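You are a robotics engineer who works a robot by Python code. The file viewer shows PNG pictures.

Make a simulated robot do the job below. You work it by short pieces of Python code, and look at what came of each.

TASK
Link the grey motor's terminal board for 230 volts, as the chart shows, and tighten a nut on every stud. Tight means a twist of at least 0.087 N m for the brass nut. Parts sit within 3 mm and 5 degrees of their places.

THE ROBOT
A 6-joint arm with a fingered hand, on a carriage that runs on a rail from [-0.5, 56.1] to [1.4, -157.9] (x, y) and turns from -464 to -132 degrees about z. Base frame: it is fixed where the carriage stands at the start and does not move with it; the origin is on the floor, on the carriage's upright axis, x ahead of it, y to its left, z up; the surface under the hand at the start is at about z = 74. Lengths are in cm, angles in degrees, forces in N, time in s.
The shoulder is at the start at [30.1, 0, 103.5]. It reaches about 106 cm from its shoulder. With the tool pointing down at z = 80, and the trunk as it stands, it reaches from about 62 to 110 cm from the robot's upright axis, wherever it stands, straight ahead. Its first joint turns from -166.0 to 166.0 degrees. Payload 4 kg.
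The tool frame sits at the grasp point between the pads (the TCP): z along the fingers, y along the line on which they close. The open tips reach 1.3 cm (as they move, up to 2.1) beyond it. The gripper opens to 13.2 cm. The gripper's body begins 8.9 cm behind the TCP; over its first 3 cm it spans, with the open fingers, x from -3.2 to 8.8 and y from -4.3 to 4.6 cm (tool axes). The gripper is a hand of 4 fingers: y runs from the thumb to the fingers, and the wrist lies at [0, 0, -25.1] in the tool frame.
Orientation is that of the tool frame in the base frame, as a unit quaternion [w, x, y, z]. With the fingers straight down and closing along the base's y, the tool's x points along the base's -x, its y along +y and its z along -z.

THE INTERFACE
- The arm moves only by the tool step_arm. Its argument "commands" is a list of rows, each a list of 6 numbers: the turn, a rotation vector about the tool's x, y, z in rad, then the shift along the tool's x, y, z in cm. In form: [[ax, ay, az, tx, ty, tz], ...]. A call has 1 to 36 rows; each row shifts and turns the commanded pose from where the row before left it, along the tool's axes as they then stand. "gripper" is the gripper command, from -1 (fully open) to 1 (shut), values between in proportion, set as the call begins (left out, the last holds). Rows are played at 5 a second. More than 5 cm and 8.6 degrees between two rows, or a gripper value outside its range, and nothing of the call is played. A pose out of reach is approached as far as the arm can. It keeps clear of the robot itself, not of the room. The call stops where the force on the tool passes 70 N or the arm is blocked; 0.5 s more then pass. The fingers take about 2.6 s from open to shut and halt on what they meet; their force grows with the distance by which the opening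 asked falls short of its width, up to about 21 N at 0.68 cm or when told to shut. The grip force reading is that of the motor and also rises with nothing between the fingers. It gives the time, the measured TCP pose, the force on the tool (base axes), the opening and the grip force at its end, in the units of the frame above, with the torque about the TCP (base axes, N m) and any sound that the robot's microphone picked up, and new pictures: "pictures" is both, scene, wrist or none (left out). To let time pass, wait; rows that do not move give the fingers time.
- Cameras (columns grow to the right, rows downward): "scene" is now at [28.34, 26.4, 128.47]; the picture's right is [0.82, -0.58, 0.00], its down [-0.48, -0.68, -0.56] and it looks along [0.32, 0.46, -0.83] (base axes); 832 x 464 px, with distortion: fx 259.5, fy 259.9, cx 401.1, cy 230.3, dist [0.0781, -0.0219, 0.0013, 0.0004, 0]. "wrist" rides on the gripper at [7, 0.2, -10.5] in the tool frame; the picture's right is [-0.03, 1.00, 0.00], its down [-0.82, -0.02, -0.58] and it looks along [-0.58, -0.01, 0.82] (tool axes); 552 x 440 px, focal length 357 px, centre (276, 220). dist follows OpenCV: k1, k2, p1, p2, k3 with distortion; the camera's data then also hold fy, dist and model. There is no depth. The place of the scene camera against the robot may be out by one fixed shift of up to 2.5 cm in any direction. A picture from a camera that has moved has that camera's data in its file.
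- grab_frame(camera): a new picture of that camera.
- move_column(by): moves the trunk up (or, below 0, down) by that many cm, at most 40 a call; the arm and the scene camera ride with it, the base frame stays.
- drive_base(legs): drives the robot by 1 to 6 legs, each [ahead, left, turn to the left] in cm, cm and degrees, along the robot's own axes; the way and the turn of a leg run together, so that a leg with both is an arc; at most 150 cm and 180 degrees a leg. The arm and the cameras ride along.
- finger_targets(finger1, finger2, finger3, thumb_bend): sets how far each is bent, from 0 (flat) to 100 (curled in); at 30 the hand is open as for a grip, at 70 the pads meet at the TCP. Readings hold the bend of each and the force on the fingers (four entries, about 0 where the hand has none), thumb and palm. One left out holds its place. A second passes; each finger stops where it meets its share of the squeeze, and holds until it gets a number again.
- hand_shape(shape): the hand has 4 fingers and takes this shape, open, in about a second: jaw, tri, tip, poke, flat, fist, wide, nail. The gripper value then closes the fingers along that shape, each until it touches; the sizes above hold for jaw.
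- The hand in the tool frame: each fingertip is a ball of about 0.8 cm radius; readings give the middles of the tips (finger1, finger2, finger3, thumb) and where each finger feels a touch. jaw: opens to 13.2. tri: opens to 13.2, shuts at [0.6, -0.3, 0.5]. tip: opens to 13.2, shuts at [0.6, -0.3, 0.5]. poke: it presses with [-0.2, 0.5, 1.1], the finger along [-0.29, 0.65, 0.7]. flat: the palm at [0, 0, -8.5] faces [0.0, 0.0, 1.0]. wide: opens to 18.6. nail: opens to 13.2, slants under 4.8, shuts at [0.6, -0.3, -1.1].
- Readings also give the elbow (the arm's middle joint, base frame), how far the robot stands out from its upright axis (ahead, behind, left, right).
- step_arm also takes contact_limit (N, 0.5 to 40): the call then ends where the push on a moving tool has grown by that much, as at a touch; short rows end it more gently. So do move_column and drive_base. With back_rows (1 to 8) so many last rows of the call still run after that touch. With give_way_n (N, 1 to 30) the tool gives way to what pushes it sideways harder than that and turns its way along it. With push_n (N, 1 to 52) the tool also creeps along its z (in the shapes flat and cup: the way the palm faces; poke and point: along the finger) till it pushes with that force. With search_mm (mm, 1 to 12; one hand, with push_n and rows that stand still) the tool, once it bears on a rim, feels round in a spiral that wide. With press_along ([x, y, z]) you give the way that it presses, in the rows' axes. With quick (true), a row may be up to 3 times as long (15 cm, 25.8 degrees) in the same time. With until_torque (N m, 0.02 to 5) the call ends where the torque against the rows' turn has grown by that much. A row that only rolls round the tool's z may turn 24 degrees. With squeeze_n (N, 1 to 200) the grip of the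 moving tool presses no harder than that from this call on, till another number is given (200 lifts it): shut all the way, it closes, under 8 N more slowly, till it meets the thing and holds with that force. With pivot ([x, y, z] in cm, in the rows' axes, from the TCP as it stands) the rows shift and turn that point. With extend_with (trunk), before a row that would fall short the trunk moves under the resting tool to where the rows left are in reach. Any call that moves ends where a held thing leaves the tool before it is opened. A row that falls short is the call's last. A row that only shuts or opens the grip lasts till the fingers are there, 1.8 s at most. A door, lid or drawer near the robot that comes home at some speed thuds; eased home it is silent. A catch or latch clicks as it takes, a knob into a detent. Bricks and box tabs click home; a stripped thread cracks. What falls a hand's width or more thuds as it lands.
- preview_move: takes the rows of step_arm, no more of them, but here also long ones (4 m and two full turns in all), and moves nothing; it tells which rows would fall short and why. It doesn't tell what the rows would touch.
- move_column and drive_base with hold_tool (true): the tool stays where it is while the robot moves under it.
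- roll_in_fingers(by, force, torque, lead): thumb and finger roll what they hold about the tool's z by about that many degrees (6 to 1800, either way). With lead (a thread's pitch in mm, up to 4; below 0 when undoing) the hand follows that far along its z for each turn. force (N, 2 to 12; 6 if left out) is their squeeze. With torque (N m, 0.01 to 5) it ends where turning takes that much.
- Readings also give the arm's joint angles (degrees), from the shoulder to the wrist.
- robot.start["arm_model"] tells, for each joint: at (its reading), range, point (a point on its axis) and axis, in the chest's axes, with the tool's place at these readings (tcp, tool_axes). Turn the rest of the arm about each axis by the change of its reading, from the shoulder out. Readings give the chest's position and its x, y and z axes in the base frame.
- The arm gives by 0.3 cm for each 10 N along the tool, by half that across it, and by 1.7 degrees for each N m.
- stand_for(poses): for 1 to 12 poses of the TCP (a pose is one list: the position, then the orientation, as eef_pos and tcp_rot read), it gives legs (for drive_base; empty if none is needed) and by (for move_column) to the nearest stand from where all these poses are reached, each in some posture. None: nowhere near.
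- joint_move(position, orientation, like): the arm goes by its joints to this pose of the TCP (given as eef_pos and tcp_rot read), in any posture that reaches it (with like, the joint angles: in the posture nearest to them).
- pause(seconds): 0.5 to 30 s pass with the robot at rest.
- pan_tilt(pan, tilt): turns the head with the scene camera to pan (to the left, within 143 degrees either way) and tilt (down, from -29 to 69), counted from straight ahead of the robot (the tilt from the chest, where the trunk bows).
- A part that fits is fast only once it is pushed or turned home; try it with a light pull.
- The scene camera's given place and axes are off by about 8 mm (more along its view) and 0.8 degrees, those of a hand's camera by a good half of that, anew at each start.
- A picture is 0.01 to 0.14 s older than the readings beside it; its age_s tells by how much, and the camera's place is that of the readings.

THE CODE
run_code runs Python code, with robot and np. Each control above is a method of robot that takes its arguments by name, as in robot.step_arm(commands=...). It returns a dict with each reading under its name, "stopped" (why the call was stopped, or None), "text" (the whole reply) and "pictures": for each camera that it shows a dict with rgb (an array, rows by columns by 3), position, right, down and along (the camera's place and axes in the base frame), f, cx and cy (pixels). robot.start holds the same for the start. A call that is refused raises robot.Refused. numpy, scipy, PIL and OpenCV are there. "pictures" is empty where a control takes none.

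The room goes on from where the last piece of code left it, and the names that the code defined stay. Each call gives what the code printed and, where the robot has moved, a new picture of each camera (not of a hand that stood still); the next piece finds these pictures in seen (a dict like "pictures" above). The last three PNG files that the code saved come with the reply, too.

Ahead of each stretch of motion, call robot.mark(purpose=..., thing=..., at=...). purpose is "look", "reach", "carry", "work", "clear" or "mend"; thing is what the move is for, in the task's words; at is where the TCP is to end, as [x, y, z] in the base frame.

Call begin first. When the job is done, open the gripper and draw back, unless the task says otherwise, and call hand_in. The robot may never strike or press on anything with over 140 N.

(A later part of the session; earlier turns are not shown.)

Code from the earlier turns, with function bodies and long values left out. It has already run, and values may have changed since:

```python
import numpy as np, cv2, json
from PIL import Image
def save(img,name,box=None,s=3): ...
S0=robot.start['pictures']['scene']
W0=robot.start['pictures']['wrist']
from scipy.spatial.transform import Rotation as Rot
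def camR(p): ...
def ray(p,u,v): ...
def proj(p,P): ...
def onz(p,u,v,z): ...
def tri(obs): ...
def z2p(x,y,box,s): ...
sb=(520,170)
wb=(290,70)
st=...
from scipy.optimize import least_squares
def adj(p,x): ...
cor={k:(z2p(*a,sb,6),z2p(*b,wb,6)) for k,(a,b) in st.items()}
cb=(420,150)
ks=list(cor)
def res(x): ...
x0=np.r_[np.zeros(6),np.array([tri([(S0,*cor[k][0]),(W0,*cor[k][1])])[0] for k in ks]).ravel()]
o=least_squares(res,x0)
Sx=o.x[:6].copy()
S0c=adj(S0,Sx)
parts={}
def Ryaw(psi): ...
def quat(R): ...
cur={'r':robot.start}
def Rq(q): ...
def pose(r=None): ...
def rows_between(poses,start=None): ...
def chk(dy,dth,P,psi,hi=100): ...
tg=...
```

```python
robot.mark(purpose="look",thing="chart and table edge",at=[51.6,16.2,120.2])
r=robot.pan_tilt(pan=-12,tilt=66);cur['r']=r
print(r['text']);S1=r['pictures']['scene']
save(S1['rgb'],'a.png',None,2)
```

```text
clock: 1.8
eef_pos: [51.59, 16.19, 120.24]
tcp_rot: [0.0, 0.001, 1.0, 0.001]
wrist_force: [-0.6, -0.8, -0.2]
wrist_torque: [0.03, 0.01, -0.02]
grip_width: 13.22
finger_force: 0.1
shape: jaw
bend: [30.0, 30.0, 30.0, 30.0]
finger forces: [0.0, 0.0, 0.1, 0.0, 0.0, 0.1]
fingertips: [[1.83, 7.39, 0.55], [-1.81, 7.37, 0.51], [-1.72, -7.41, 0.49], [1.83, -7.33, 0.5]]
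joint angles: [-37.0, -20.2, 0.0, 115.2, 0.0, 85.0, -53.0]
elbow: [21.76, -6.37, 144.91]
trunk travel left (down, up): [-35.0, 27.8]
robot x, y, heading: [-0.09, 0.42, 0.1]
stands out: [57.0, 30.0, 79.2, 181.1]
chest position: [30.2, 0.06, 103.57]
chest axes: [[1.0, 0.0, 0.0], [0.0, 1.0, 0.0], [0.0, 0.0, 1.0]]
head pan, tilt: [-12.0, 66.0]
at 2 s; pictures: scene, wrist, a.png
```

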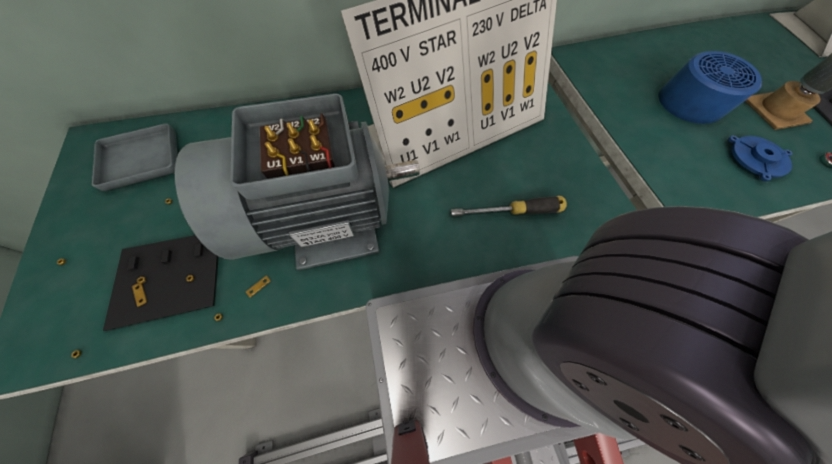

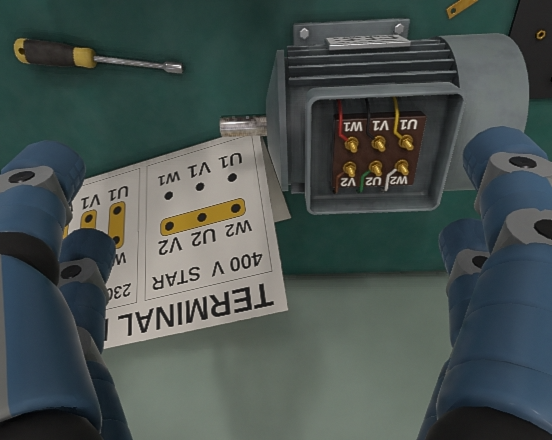

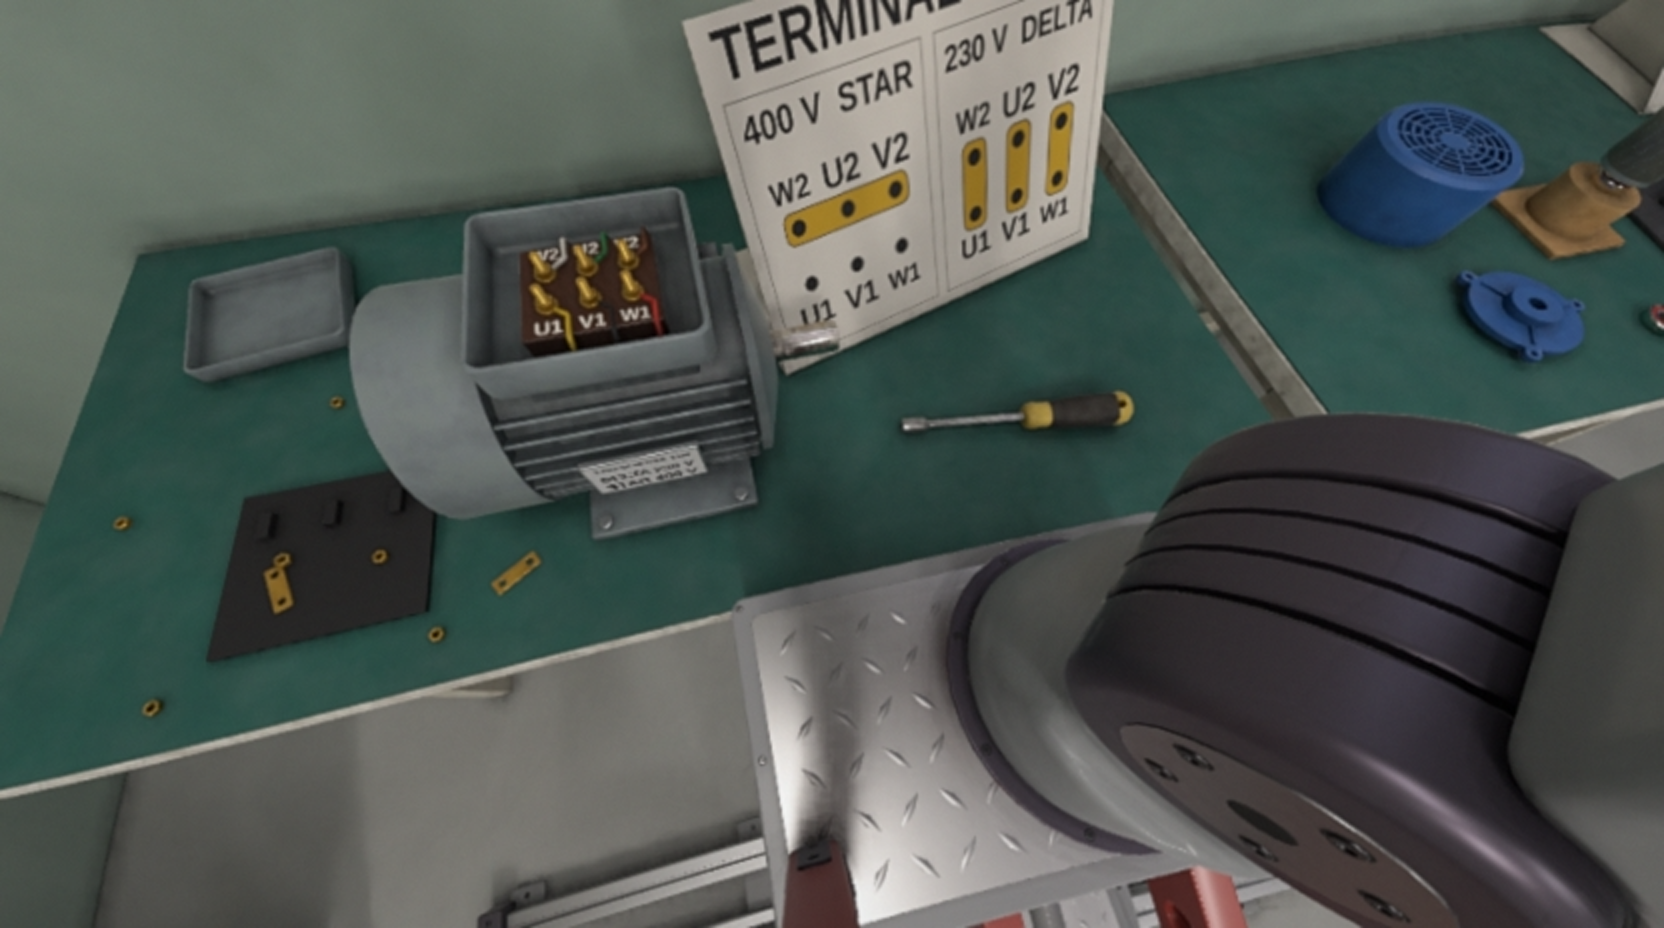

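```python
print({k:v for k,v in S1.items() if k!='rgb'})
S1c=adj(S1,np.r_[Sx[:3],0,0,0])
ring=[(1040,540),(1000,553),(965,592),(948,655),(960,725),(1000,785),(1060,828),(1130,852)]
for nm,c in(('raw',S1),('cor',S1c)):
  for z in(68,72,76,80,84,88):
    P=np.array([onz(c,u/2,v/2,z)[:2] for u,v in ring])
    A=np.c_[2*P,np.ones(len(P))];s=np.linalg.lstsq(A,(P**2).sum(1),rcond=None)[0]
    print(nm,z,s[:2],np.sqrt(s[2]+s[:2]@s[:2]).round(2),'corner',onz(c,735/2,602/2,z)[:2],onz(c,1155/2,514/2,z)[:2],'back',onz(c,1000/2,900/2,z)[:2])
for u,v in[(0,793),(730,612),(1530,432),(1664,402)]:print('edge',onz(S1c,u/2,v/2,74))
for k,(u,v) in {'n1':(122,522),'n2':(152,708),'n3':(282,560),'n4':(379,556),'n5':(336,402),'n6':(436,634),'L3a':(502,583),'L3b':(530,561)}.items():print(k,onz(S1c,u/2,v/2,74.3),parts[k])
```

```text
{'position': array([ 30.3 ,  17.46, 127.04]), 'right': array([-0.208, -0.978,  0.   ]), 'down': array([-0.894,  0.191, -0.406]), 'along': array([ 0.397, -0.085, -0.914]), 'f': 259.5, 'cx': 401.1, 'cy': 230.3, 'fy': 259.9, 'dist': array([ 0.078, -0.022,  0.001,  0.   ,  0.   ]), 'model': 'radial', 'age_s': 0.041}
raw 68 [ 26.355 -11.717] 14.2 corner [40.858 22.794] [ 40.916 -26.506] back [11.414  3.837]
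raw 72 [26.622 -9.74 ] 13.23 corner [40.142 22.432] [ 40.196 -23.527] back [12.693  4.76 ]
raw 76 [26.889 -7.764] 12.27 corner [39.427 22.071] [ 39.477 -20.548] back [13.973  5.683]
raw 80 [27.157 -5.787] 11.31 corner [38.712 21.71 ] [ 38.758 -17.57 ] back [15.252  6.606]
raw 84 [27.424 -3.81 ] 10.35 corner [37.996 21.348] [ 38.039 -14.591] back [16.532  7.529]
raw 88 [27.691 -1.833] 9.39 corner [37.281 20.987] [ 37.32  -11.612] back [17.811  8.452]
cor 68 [28.088 -8.133] 13.37 corner [41.749 24.376] [ 41.804 -22.064] back [14.013  6.518]
cor 72 [28.355 -6.156] 12.41 corner [41.034 24.014] [ 41.084 -19.085] back [15.293  7.441]
cor 76 [28.622 -4.179] 11.45 corner [40.318 23.653] [ 40.365 -16.106] back [16.572  8.364]
cor 80 [28.889 -2.203] 10.49 corner [39.603 23.292] [ 39.646 -13.127] back [17.852  9.287]
cor 84 [29.157 -0.226] 9.53 corner [38.888 22.93 ] [ 38.927 -10.149] back [19.131 10.21 ]
cor 88 [29.424  1.751] 8.56 corner [38.172 22.569] [38.207 -7.17 ] back [20.411 11.133]
edge [38.87  81.838 74.   ]
edge [39.897 24.417 74.   ]
edge [ 41.389 -57.157  74.   ]
edge [ 41.449 -74.016  74.   ]
n1 [60.436 77.906 74.3  ] [61.808 77.217 74.3  ]
n2 [42.876 71.046 74.3  ] [44.098 69.825 74.3  ]
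n3 [53.518 63.337 74.3  ] [54.953 61.961 74.3  ]
n4 [52.024 55.147 74.3  ] [53.41  53.675 74.3  ]
n5 [70.016 61.053 74.3  ] [71.753 60.204 74.3  ]
n6 [43.73  49.665 74.3  ] [45.055 48.106 74.3  ]
L3a [47.001 44.352 74.3  ] [48.337 42.893 74.3  ]
L3b [48.524 41.933 74.3  ] [49.86  40.547 74.3  ]
at 2 s; pictures: none, as the robot has not moved
```

```python
robot.mark(purpose="reach",thing="link",at=[48,34,120])
r=robot.drive_base(legs=[[0.7,9,10]]);cur['r']=r
print(r['text']);S2=r['pictures']['scene']
WP=[]  # wrist pictures with readings
def wpic(r=None):
    r=r or cur['r']
    p=r['pictures'].get('wrist') if r.get('pictures') else None
    if p is None:
        g=robot.grab_frame(camera='wrist');p=g['pictures']['wrist']
    p=dict(p);p['tcp']=np.array(r['eef_pos']);p['q']=r['tcp_rot'];p['tips']=r.get('fingertips');WP.append(p);return p
wpic()
r=robot.hand_shape(shape='nail');cur['r']=r;print(r['text'])
wpic()
```

```text
clock: 3.1
eef_pos: [47.82, 33.86, 120.23]
tcp_rot: [0.0, -0.087, 0.996, 0.0]
wrist_force: [1.4, 0.2, -0.4]
wrist_torque: [0.03, 0.01, 0.0]
grip_width: 13.22
finger_force: 0.1
shape: jaw
bend: [30.0, 30.0, 30.0, 30.0]
finger forces: [0.0, 0.1, 0.0, 0.0, 0.1, 0.0]
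fingertips: [[1.83, 7.39, 0.55], [-1.81, 7.37, 0.51], [-1.72, -7.41, 0.49], [1.83, -7.33, 0.5]]
joint angles: [-37.0, -20.2, 0.0, 115.2, 0.0, 85.0, -53.0]
elbow: [22.17, 6.11, 144.75]
trunk travel left (down, up): [-35.0, 27.8]
robot x, y, heading: [-0.16, 8.78, 10.2]
stands out: [57.0, 44.1, 71.3, 189.5]
chest position: [29.52, 14.14, 103.52]
chest axes: [[0.9849, 0.1732, 0.0], [-0.1732, 0.9849, 0.0], [0.0, 0.0, 1.0]]
head pan, tilt: [-12.0, 66.0]
clock: 4.0
eef_pos: [48.07, 34.0, 120.25]
tcp_rot: [0.0, -0.087, 0.996, 0.0]
wrist_force: [0.0, -0.7, -0.1]
wrist_torque: [0.0, -0.01, 0.01]
grip_width: 13.22
finger_force: 0.0
shape: nail
bend: [30.0, 30.0, 30.0, 30.0]
finger forces: [0.0, 0.1, 0.0, 0.1, 0.0, 0.0]
fingertips: [[1.83, 7.39, 0.55], [-1.81, 7.37, 0.51], [-1.72, -7.41, 0.49], [1.83, -7.33, 0.5]]
joint angles: [-37.0, -20.2, 0.0, 115.2, 0.0, 85.0, -53.0]
elbow: [22.17, 6.11, 144.75]
trunk travel left (down, up): [-35.0, 27.8]
robot x, y, heading: [-0.16, 8.83, 10.2]
stands out: [57.0, 44.2, 71.3, 189.5]
chest position: [29.55, 14.29, 103.57]
chest axes: [[0.9848, 0.1736, 0.0], [-0.1736, 0.9848, 0.0], [0.0, 0.0, 1.0]]
head pan, tilt: [-12.0, 66.0]
at 4 s; pictures: scene, wrist
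```

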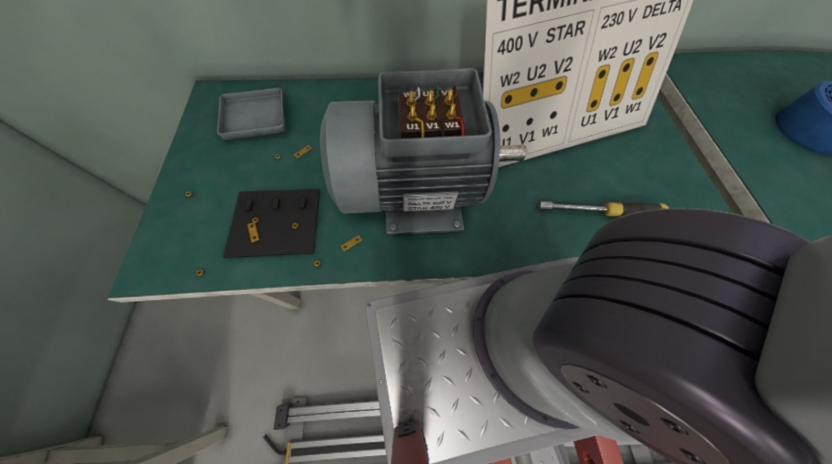

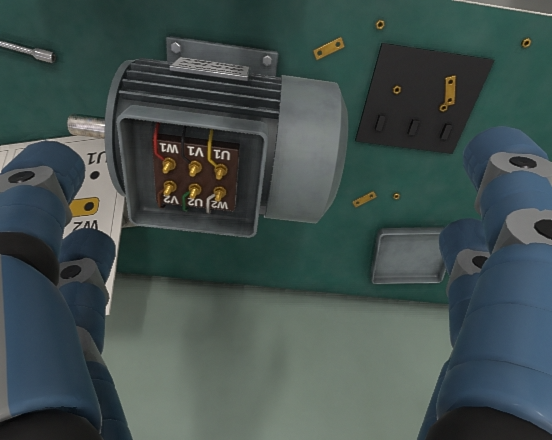

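```python
W2=WP[-1];S2=seen['scene']
print({k:v for k,v in W2.items() if k!='rgb'})
save(W2['rgb'],'a.png',(270,0,552,240),5)
save(W2['rgb'],'b.png',(110,100,280,240),8)
save(S2['rgb'],'c.png',(170,60,530,300),4)
```

```text
{'position': array([ 40.97,  32.95, 130.68]), 'right': array([-0.149,  0.989,  0.001]), 'down': array([0.808, 0.121, 0.577]), 'along': array([ 0.57 ,  0.086, -0.817]), 'f': 357.1, 'cx': 276.0, 'cy': 220.0, 'age_s': 0.032, 'tcp': array([ 48.07,  34.  , 120.25]), 'q': [0.0, -0.087, 0.996, 0.0], 'tips': [[1.83, 7.39, 0.55], [-1.81, 7.37, 0.51], [-1.72, -7.41, 0.49], [1.83, -7.33, 0.5]]}
at 4 s; pictures: a.png, b.png, c.png
```

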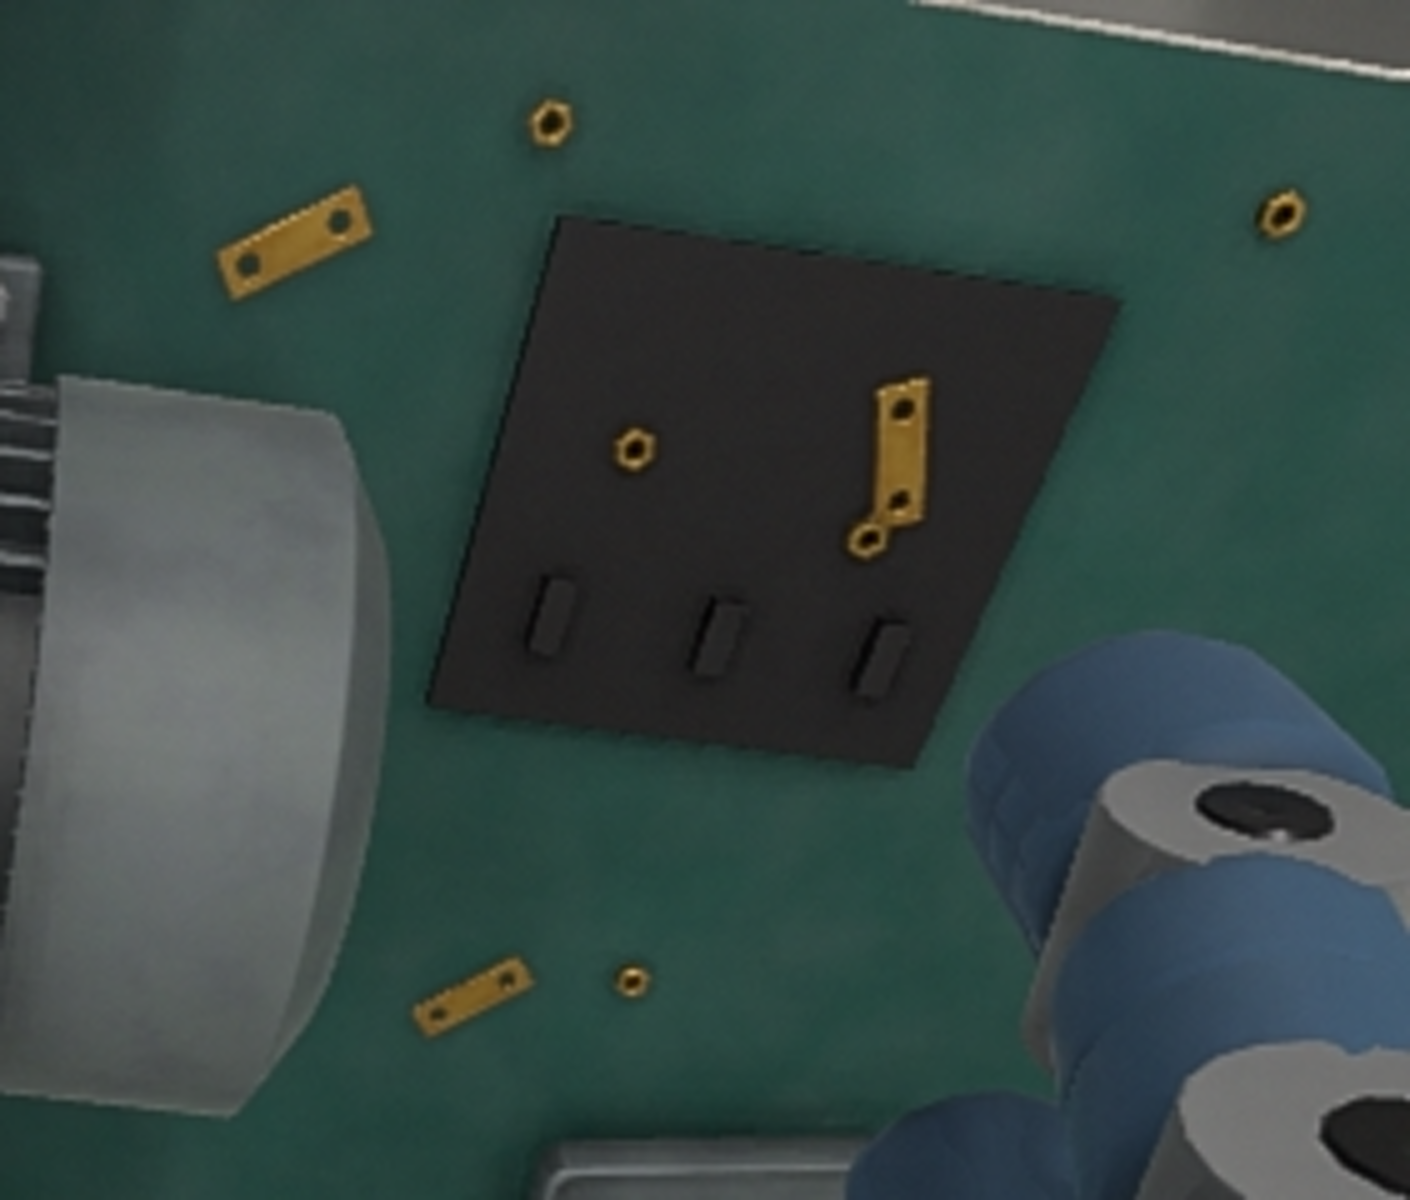

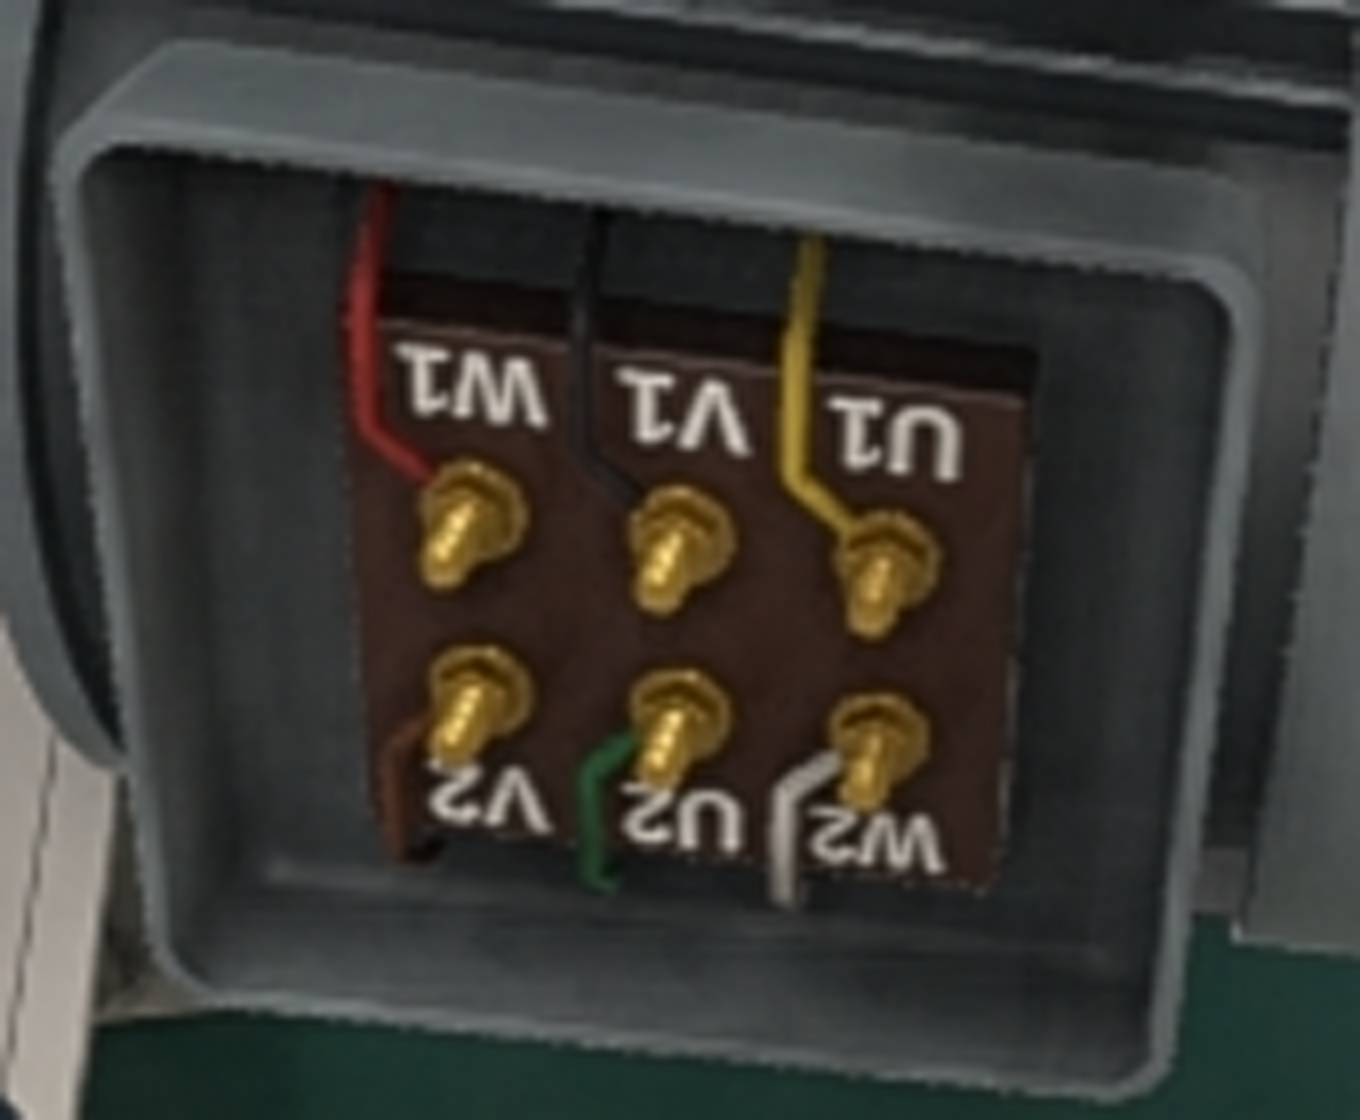

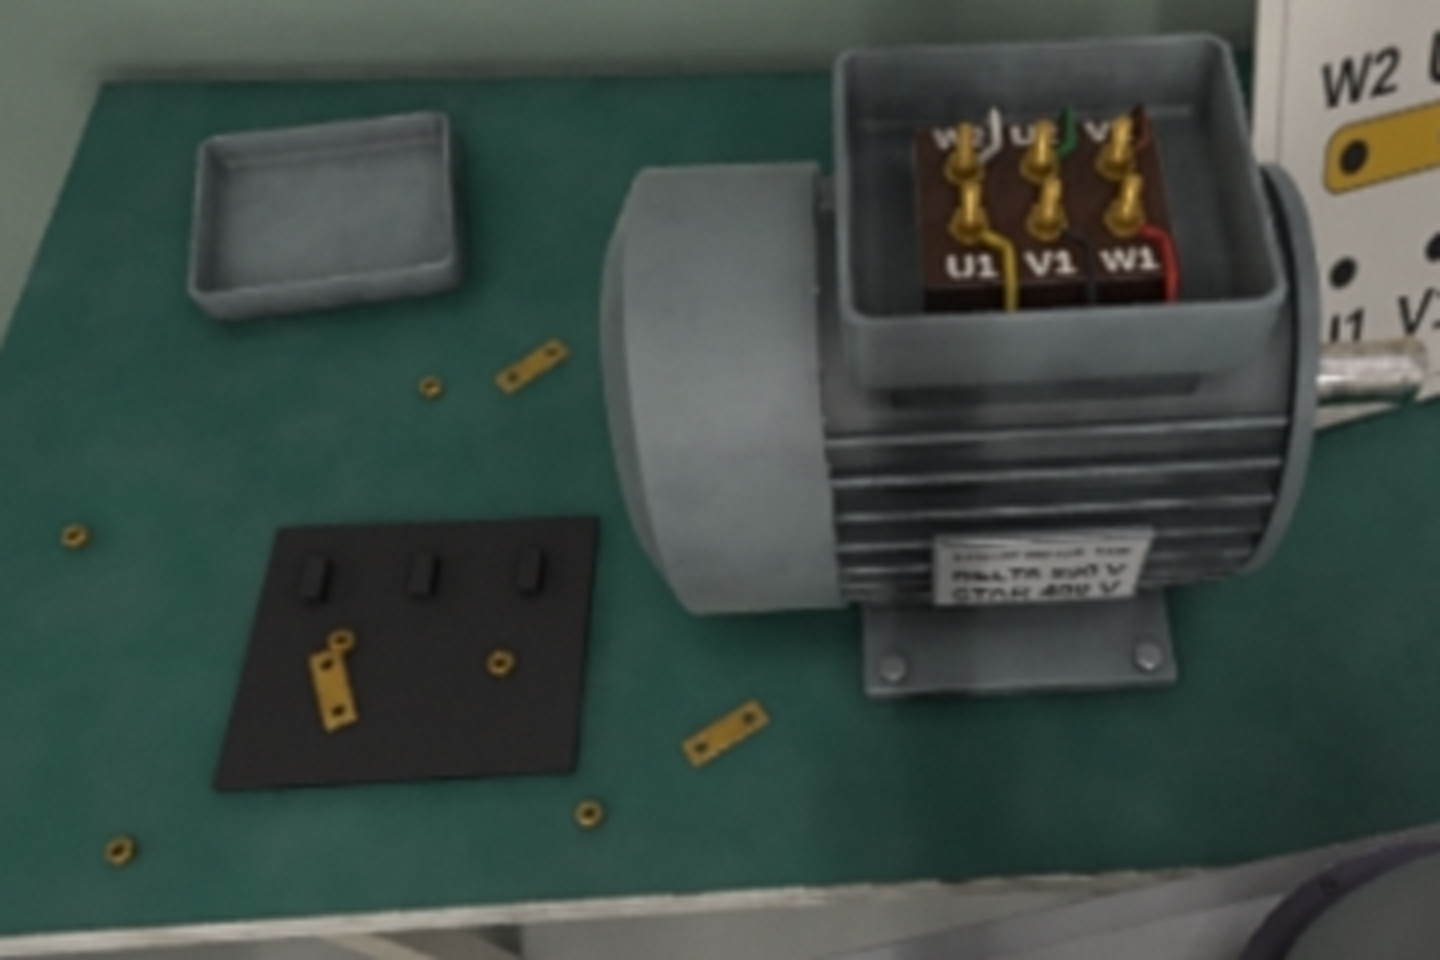

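```python
A=lambda x,y:z2p(x,y,(270,0),5);B=lambda x,y:z2p(x,y,(110,100),8)
o2={'L3a':A(340,221),'L3b':A(248,264),'n6':A(551,123),'n2':A(1283,214),'n4':A(635,449),'L1b':A(903,408),'L1a':A(899,499),'n3':A(867,540),'L2b':A(438,1014),'L2a':A(507,979),'n5':A(632,981),
'W1':B(442,570),'V1':B(657,595),'U1':B(870,620),'V2':B(450,747),'U2':B(656,772),'W2':B(860,795),'bU1':B(1022,402),'bW2':B(985,890),'b1':(267.2,60.5),'b2':(176.5,47)}
for k in o2:
    if k in cor: print(k,tri([(W0,*cor[k][1]),(W2,*o2[k])]))
for k in o2:
    if k[0] in'Ln':parts[k]=onz(W2,*o2[k],74.2);print(k,parts[k])
print('rim',tri([(W0,*z2p(1030,140,wb,6)),(W2,*B(1240,280))]),tri([(W0,*z2p(120,190,wb,6)),(W2,*B(78,150))]),tri([(W0,*z2p(115,855,wb,6)),(W2,*B(180,990))]),tri([(W0,*z2p(885,830,wb,6)),(W2,*B(1155,1085))]))
# fan cover tangents in the x-z plane
def tang(p,u,v):
    o,d=ray(p,u,v);n=np.array([d[2],-d[0]]);n/=np.linalg.norm(n);return n,n@o[[0,2]]
n1_,c1=tang(W2,*A(200,392));n2_,c2=tang(W2,*A(120,1103))
for xa in(60.5,61,61.5):
    z=(c1+c2-(n1_[0]+n2_[0])*xa)/(n1_[1]+n2_[1]);print(xa,z,n1_@[xa,z]-c1)
for uv in[A(333,412),A(60,376)]:print(onz(W2,*uv,86))
print(onz(W2,*A(388,650),92),onz(W2,*A(355,600),93))
```

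```text
L3b (array([50.02 , 40.738, 73.793]), [0.0, 0.0])
n4 (array([53.143, 53.352, 74.881]), [0.01, 0.01])
W1 (array([59.955, 23.961, 96.881]), [0.06, 0.06])
V1 (array([59.893, 26.782, 96.94 ]), [0.04, 0.04])
U1 (array([59.731, 29.606, 97.107]), [0.06, 0.06])
V2 (array([62.722, 23.999, 96.895]), [0.03, 0.03])
U2 (array([62.588, 26.829, 97.053]), [0.04, 0.04])
W2 (array([62.545, 29.626, 97.067]), [0.03, 0.03])
bU1 (array([57.179, 31.225, 95.177]), [0.1, 0.1])
bW2 (array([65.018, 31.386, 95.382]), [0.03, 0.03])
b1 (array([51.951, 33.332, 74.936]), [0.07, 0.07])
b2 (array([52.256, 20.191, 74.322]), [0.04, 0.04])
L3a [48.452 43.048 74.2  ]
L3b [49.957 40.683 74.2  ]
n6 [45.154 48.259 74.2  ]
n2 [44.245 69.738 74.2  ]
n4 [53.304 53.604 74.2  ]
L1b [50.927 61.246 74.2  ]
L1a [53.534 62.29  74.2  ]
n3 [54.901 61.834 74.2  ]
L2b [74.147 53.341 74.2  ]
L2a [72.286 55.435 74.2  ]
n5 [71.681 60.031 74.2  ]
rim (array([54.817, 33.87 , 95.901]), [0.05, 0.05]) (array([55.258, 19.401, 95.906]), [0.08, 0.08]) (array([68.135, 19.663, 96.008]), [0.06, 0.06]) (array([67.442, 34.265, 96.571]), [0.04, 0.04])
60.5 86.0387997054435 -9.273458275398198
61 84.89591183307901 -9.510874001854887
61.5 83.75302396071453 -9.748289728311562
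[50.979 41.804 86.   ]
[51.144 35.177 86.   ]
[54.468 43.102 92.   ] [53.137 41.842 93.   ]
at 4 s; pictures: none, as the robot has not moved
```

```python
from scipy.spatial.transform import Slerp
def path(wps,vmax=4.2,wmax=7.5,start=None,nmin=2,rnd=5.0):
    """wps: list of (pos,Rot). Corner-rounded polyline with eased timing."""
    p0,R0=start or pose()
    P=[p0]+[np.array(w[0],float) for w in wps];Rs=[R0]+[w[1] for w in wps]
    seg=np.array([max(np.linalg.norm(P[i+1]-P[i])/vmax,np.degrees((Rs[i].inv()*Rs[i+1]).magnitude())/wmax,1e-3) for i in range(len(wps))])
    T=np.r_[0,np.cumsum(seg)];P=np.array(P);sl=Slerp(T,Rot.concatenate(Rs))
    lin=lambda t:np.array([np.interp(t,T,P[:,k]) for k in range(3)])
    def at(t):
        for i in range(1,len(T)-1):
            h=min(rnd/vmax,seg[i-1]/2,seg[i]/2)
            if abs(t-T[i])<h:
                s=(t-T[i]+h)/(2*h);return (1-s)**2*lin(T[i]-h)+2*s*(1-s)*P[i]+s*s*lin(T[i]+h)
        return lin(t)
    n=max(nmin,int(np.ceil(T[-1]+2)) if T[-1]>1.5 else int(np.ceil(T[-1]*2)))
    w=np.minimum(1,np.minimum(np.arange(n)+1,n-np.arange(n))/2.6)
    while w.sum()<T[-1]:
        n+=1;w=np.minimum(1,np.minimum(np.arange(n)+1,n-np.arange(n))/2.6)
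    ts=np.minimum(np.cumsum(w)/w.sum()*T[-1],T[-1])
    return [(at(t),sl(t)) for t in ts]
def brief(r):
    p,R=pose(r);e=(R*Rot.from_quat([0,1,0,0]).inv()).as_euler('xyz',degrees=True)
    print(f"t={r['clock']} stop={r['stopped']} pos={p} rpy={e} F={r['wrist_force']} T={r['wrist_torque']} w={r['grip_width']} ff={r['finger_force']} fs={r['finger forces']}")
def step(rows,pic=True,**kw):
    r=robot.step_arm(commands=rows,**({'pictures':'wrist'} if pic else {}),**kw);cur['r']=r;brief(r)
    if pic: wpic(r)
    return r
def go(wps,vmax=4.2,wmax=7.5,nmin=2,check=True,hold=0,rnd=5.0,**kw):
    rows=rows_between(path(wps,vmax,wmax,nmin=nmin,rnd=rnd))+[[0]*6]*hold
    if check:
        t=robot.preview_move(commands=rows)['text']
        if 'every row' not in t: raise RuntimeError(t)
    return step(rows,**kw)
def gw(w): return 1-w/6.6
def mark(pur,thing,at): robot.mark(purpose=pur,thing=thing,at=[round(float(a),2) for a in at])
def linkpose(a,b):
    c=(a+b)/2;d=a-b;psi=np.degrees(np.arctan2(d[1],d[0]));psi=(psi+90)%180-90;return c,psi
c,psi=linkpose(parts['L1a'],parts['L1b']);print(c,psi)
mark('reach','link',[c[0],c[1],75.5])
r=go([([51,55,102],Ryaw(18)),([c[0],c[1],87],Ryaw(psi))],gripper=gw(2.5),hold=2)
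print(r['text'])
```

```text
[52.23  61.768 74.2  ] 21.83029468238773
t=7.4 stop=None pos=[52.21 61.75 86.94] rpy=[ 0.113 -0.022 21.788] F=[-0.6, 1.1, -1.3] T=[-0.01, -0.02, -0.02] w=2.41 ff=0.0 fs=[0.0, 0.1, 0.1, 0.1, 0.1, 0.1]
clock: 7.4
eef_pos: [52.21, 61.75, 86.94]
tcp_rot: [0.0, -0.189, 0.982, 0.001]
wrist_force: [-0.6, 1.1, -1.3]
mean force: [0.02, 0.08, 0.0]
wrist_torque: [-0.01, -0.02, -0.02]
grip_width: 2.41
finger_force: 0.0
shape: nail
bend: [68.0, 68.0, 68.0, 53.0]
finger forces: [0.0, 0.1, 0.1, 0.1, 0.1, 0.1]
fingertips: [[1.78, 2.05, -1.12], [-1.93, 2.0, -1.1], [-1.91, -1.99, -1.11], [1.81, -2.04, -1.11]]
joint angles: [-54.5, 30.5, 0.0, 108.8, 0.2, 40.5, -47.5]
elbow: [40.31, 36.86, 137.81]
joints allow a turn about the tool's z of: [220.0, -120.0]
trunk travel left (down, up): [-35.0, 27.8]
robot x, y, heading: [-0.15, 8.83, 10.2]
stands out: [66.7, 44.2, 71.3, 189.5]
chest position: [29.55, 14.29, 103.57]
chest axes: [[0.9848, 0.1736, 0.0], [-0.1736, 0.9848, 0.0], [0.0, 0.0, 1.0]]
head pan, tilt: [-12.0, 66.0]
at 7 s; pictures: scene, wrist
```

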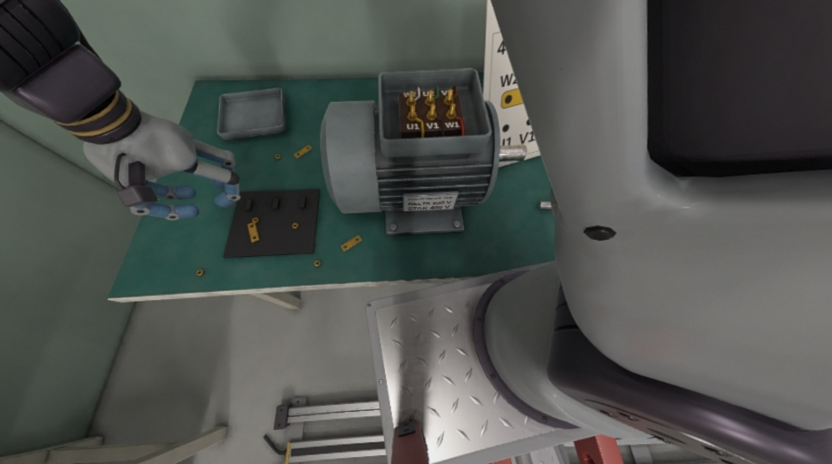

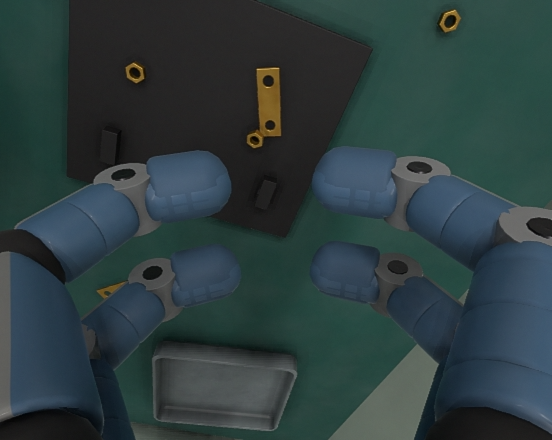

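```python
W3=WP[-1]
save(W3['rgb'],'a.png',(60,120,520,350),3)
save(W3['rgb'],'b.png',(220,50,320,160),10)
save(seen['scene']['rgb'],'c.png',(80,100,280,260),7)
def toolcam(p):
    R=Rq(p['q']);q=dict(p);q['position']=R.inv().apply(p['position']-p['tcp'])
    for k in('right','down','along'):q[k]=R.inv().apply(p[k])
    return q
for p in WP: 
    q=toolcam(p);print(q['position'],q['right'],q['down'],q['along'])
TC=toolcam(W3)
print(proj(TC,W3['tips']))
def onx(p,u,v,x):
    o,d=ray(p,u,v);return o+d*(x-o[0])/d[0]
print(onx(TC,421,167,2.6),onx(TC,123,174,2.6),onx(TC,398,267,-1.1),onx(TC,152,273,-1.1),onx(TC,545,227,2.7))
```

```text
[  7.115   0.075 -10.47 ] [-0.025  1.    -0.   ] [-0.816 -0.021 -0.578] [-0.578 -0.014  0.816]
[  7.175   0.197 -10.43 ] [-0.025  1.    -0.   ] [-0.817 -0.02  -0.577] [-0.577 -0.014  0.817]
[  7.067   0.112 -10.472] [-0.025  1.     0.   ] [-0.816 -0.02  -0.577] [-0.577 -0.014  0.816]
[[345.36  182.369]
 [334.832 272.78 ]
 [223.844 274.531]
 [208.67  184.243]]
[ 2.6    3.892 -1.824] [ 2.6  -4.15 -1.85] [-1.1    3.936 -1.746] [-1.1   -4.205 -1.822] [ 2.7    5.382 -4.723]
at 7 s; pictures: a.png, b.png, c.png
```

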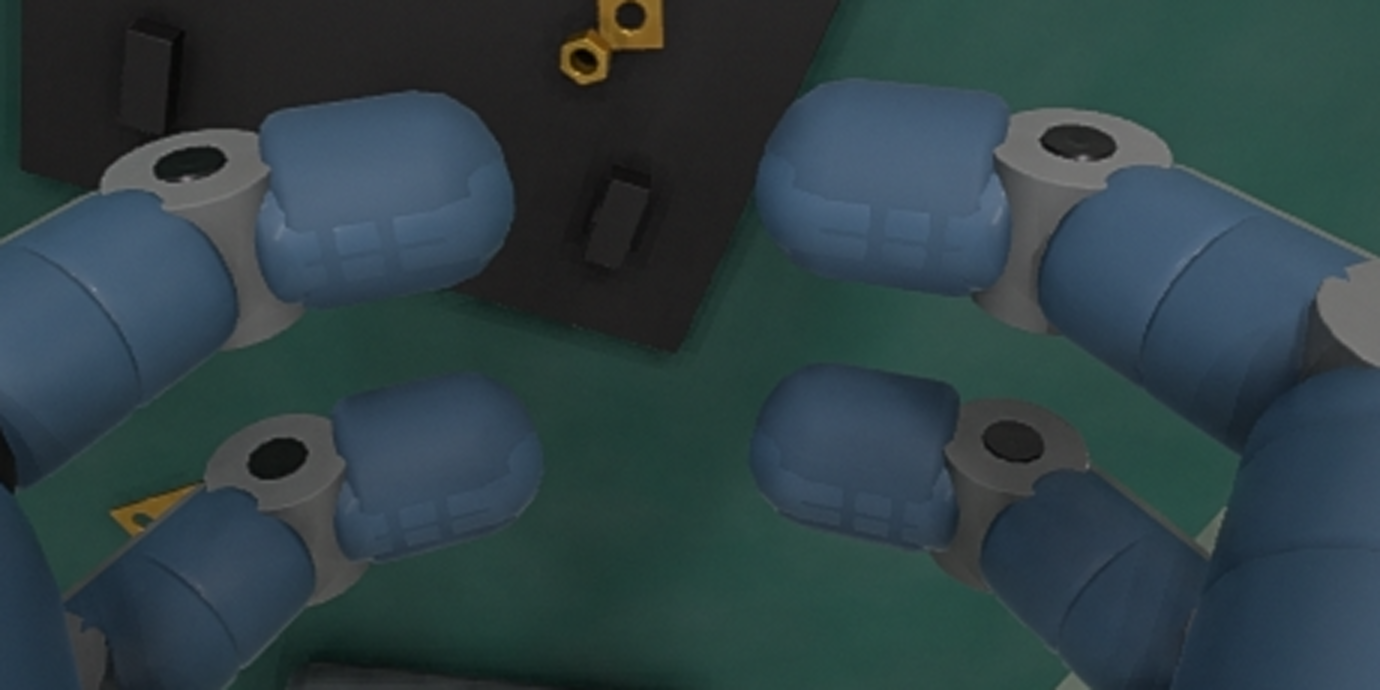

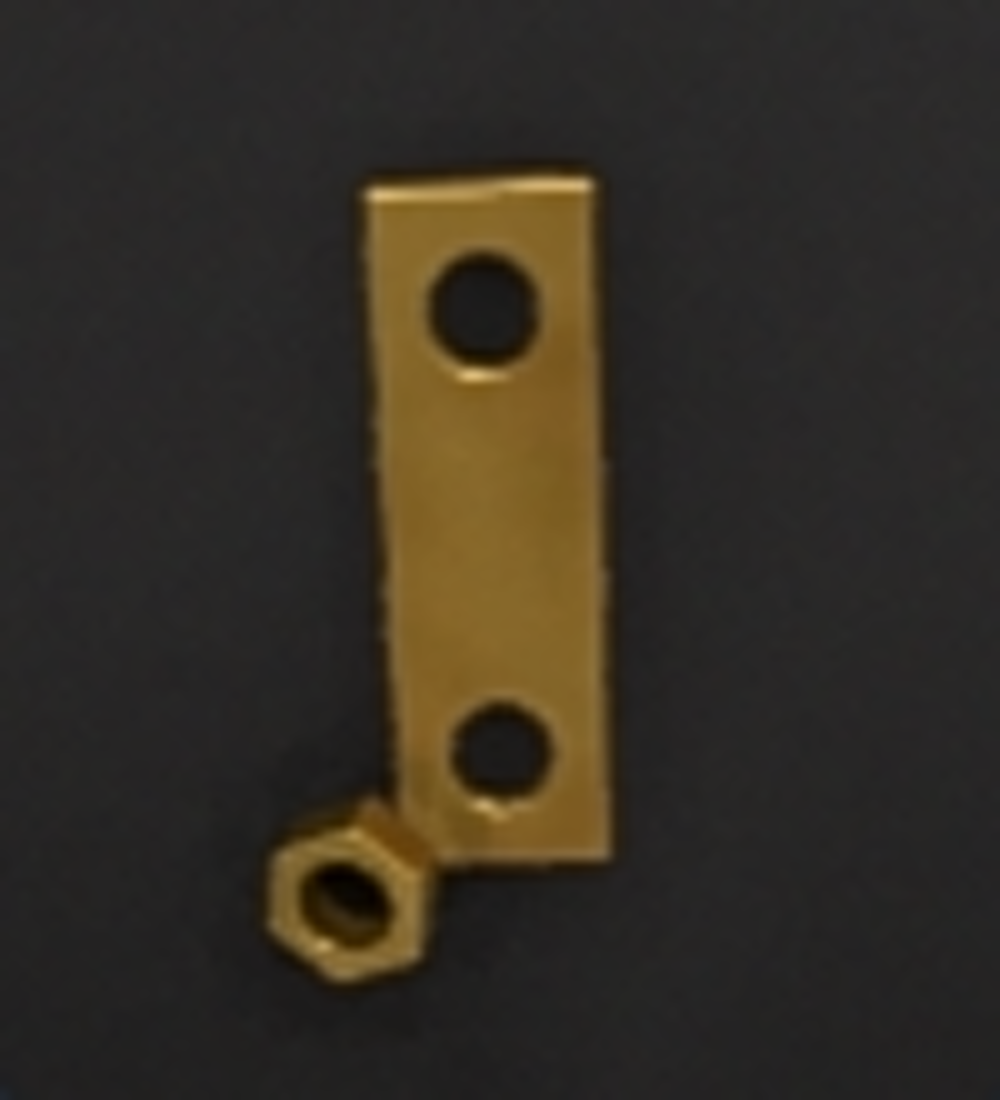

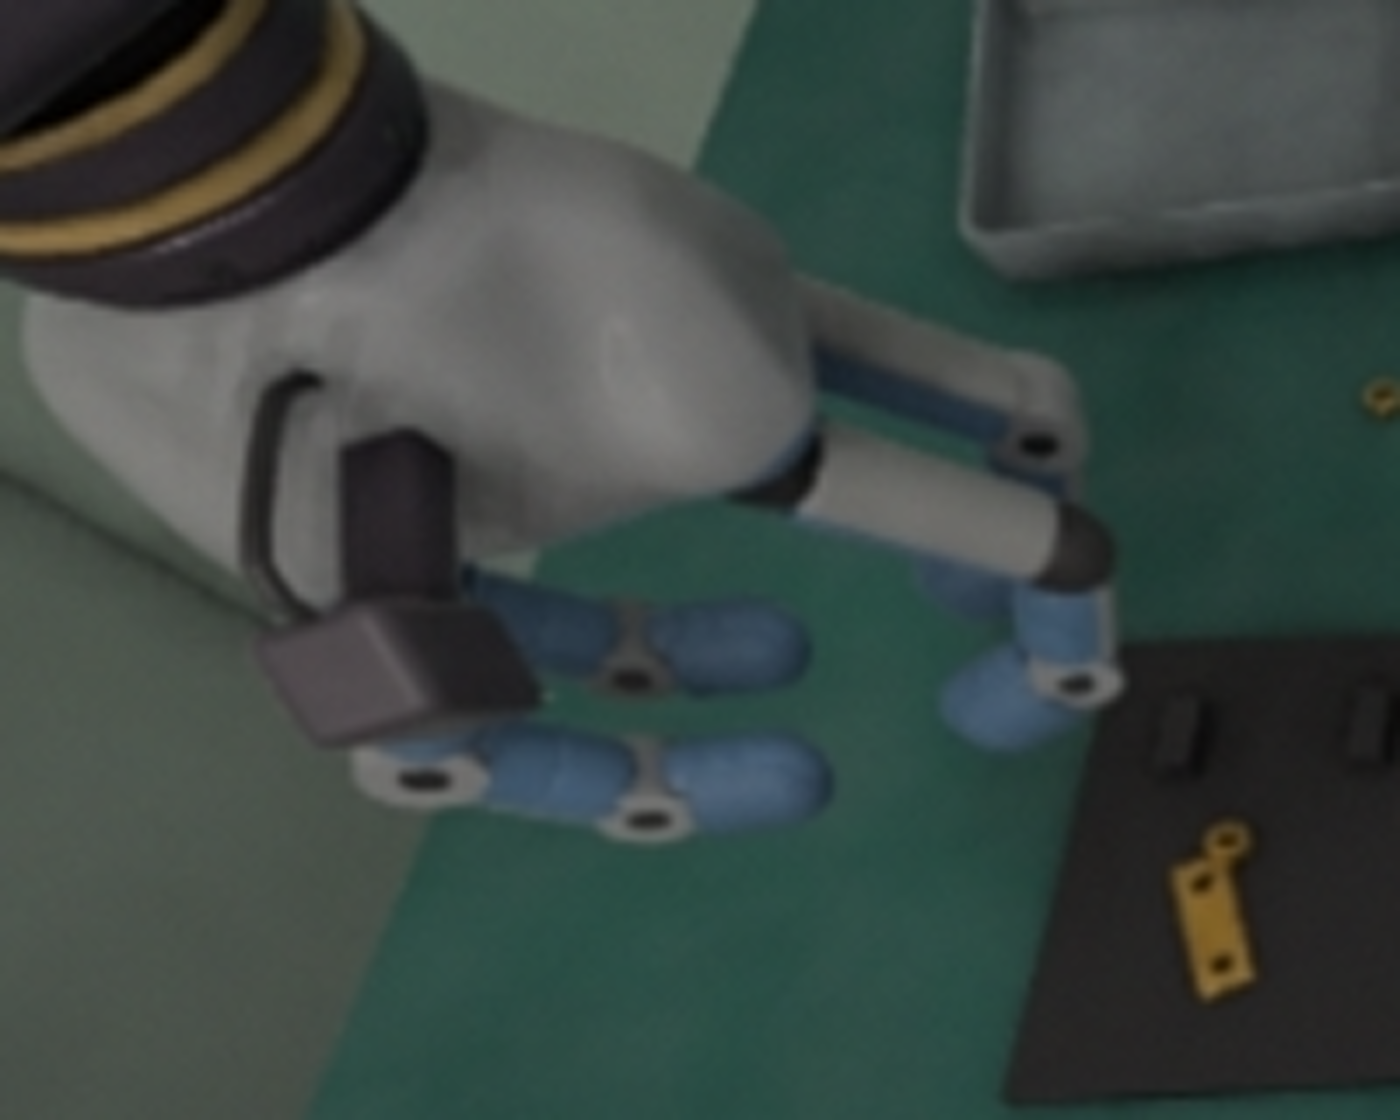

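```python
W0=dict(W0);W0['tcp']=np.array(robot.start['eef_pos']);W0['q']=robot.start['tcp_rot']
tcs=[toolcam(p) for p in [W0]+WP]
C0=np.mean([t['position'] for t in tcs],0);RC0=Rot.from_matrix(np.mean([camR(t) for t in tcs],0));print(C0)
HE=np.zeros(6)
def tcam(he=None):
    he=HE if he is None else he
    M=(Rot.from_rotvec(he[3:])*RC0).as_matrix()
    return dict(position=C0+he[:3],right=M[:,0],down=M[:,1],along=M[:,2],f=357.1,cx=276.,cy=220.)
def tpose(p):
    # tool pose from both the reading and the camera's data
    Rc=Rot.from_matrix(camR(p))*RC0.inv();R=Rot.concatenate([Rc,Rq(p['q'])]).mean()
    return (p['tcp']+p['position']-R.apply(C0))/2,R
def wcam(p,he=None,d=None):
    if 'tp' not in p:p['tp']=tpose(p)
    t,R=p['tp']
    if d is not None: t=t+d[:3];R=Rot.from_rotvec(d[3:])*R
    c=tcam(he);M=R.as_matrix()
    return dict(position=t+M@c['position'],right=M@c['right'],down=M@c['down'],along=M@c['along'],f=357.1,cx=276.,cy=220.)
OB={}
def addob(p,k,uv,s=.4):OB.setdefault(k,[]).append((p,np.array(uv,float),s))
for k in o2:
    addob(W2,k,o2[k],.7 if k in st or k[0]=='b' else .4)
    if k in cor:addob(W0,k,cor[k][1],.7 if k in st or k[0]=='b' else .4)
for k,uv in {'m4':A(559,216),'m1':A(1123,297),'m3':A(431,704),'m2':A(913,769)}.items():addob(W2,k,uv,.6)
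Z=lambda x,y:z2p(x,y,(220,50),10)
addob(W3,'L1b',Z(484,316),.3);addob(W3,'L1a',Z(501,757),.3);addob(W3,'n3',Z(349,903),.3)
def zoomat(p,uvs,h=16,s=10,name='a.png',marks=None):
    ims=[]
    for i,(u,v) in enumerate(uvs):
        u0,v0=int(round(u))-h,int(round(v))-h
        im=cv2.copyMakeBorder(p['rgb'],100,100,100,100,cv2.BORDER_CONSTANT)[v0+100:v0+100+2*h,u0+100:u0+100+2*h]
        im=cv2.resize(im,None,fx=s,fy=s,interpolation=cv2.INTER_CUBIC)
        cv2.drawMarker(im,(int((u-u0+.5)*s),int((v-v0+.5)*s)),(255,0,0),cv2.MARKER_CROSS,8,1);ims.append(im)
    while len(ims)%4 and len(ims)>4:ims.append(np.zeros_like(ims[0]))
    Image.fromarray(np.vstack([np.hstack(ims[i:i+4]) for i in range(0,len(ims),4)])).save(name)
zoomat(W3,[(135,73),(450,20),(372,48),(286,237),(67,177),(312.7,180),(231.3,185),(310.3,271)],name='a.png')
```

```text
[  7.114   0.14  -10.468]
at 7 s; pictures: a.png
```

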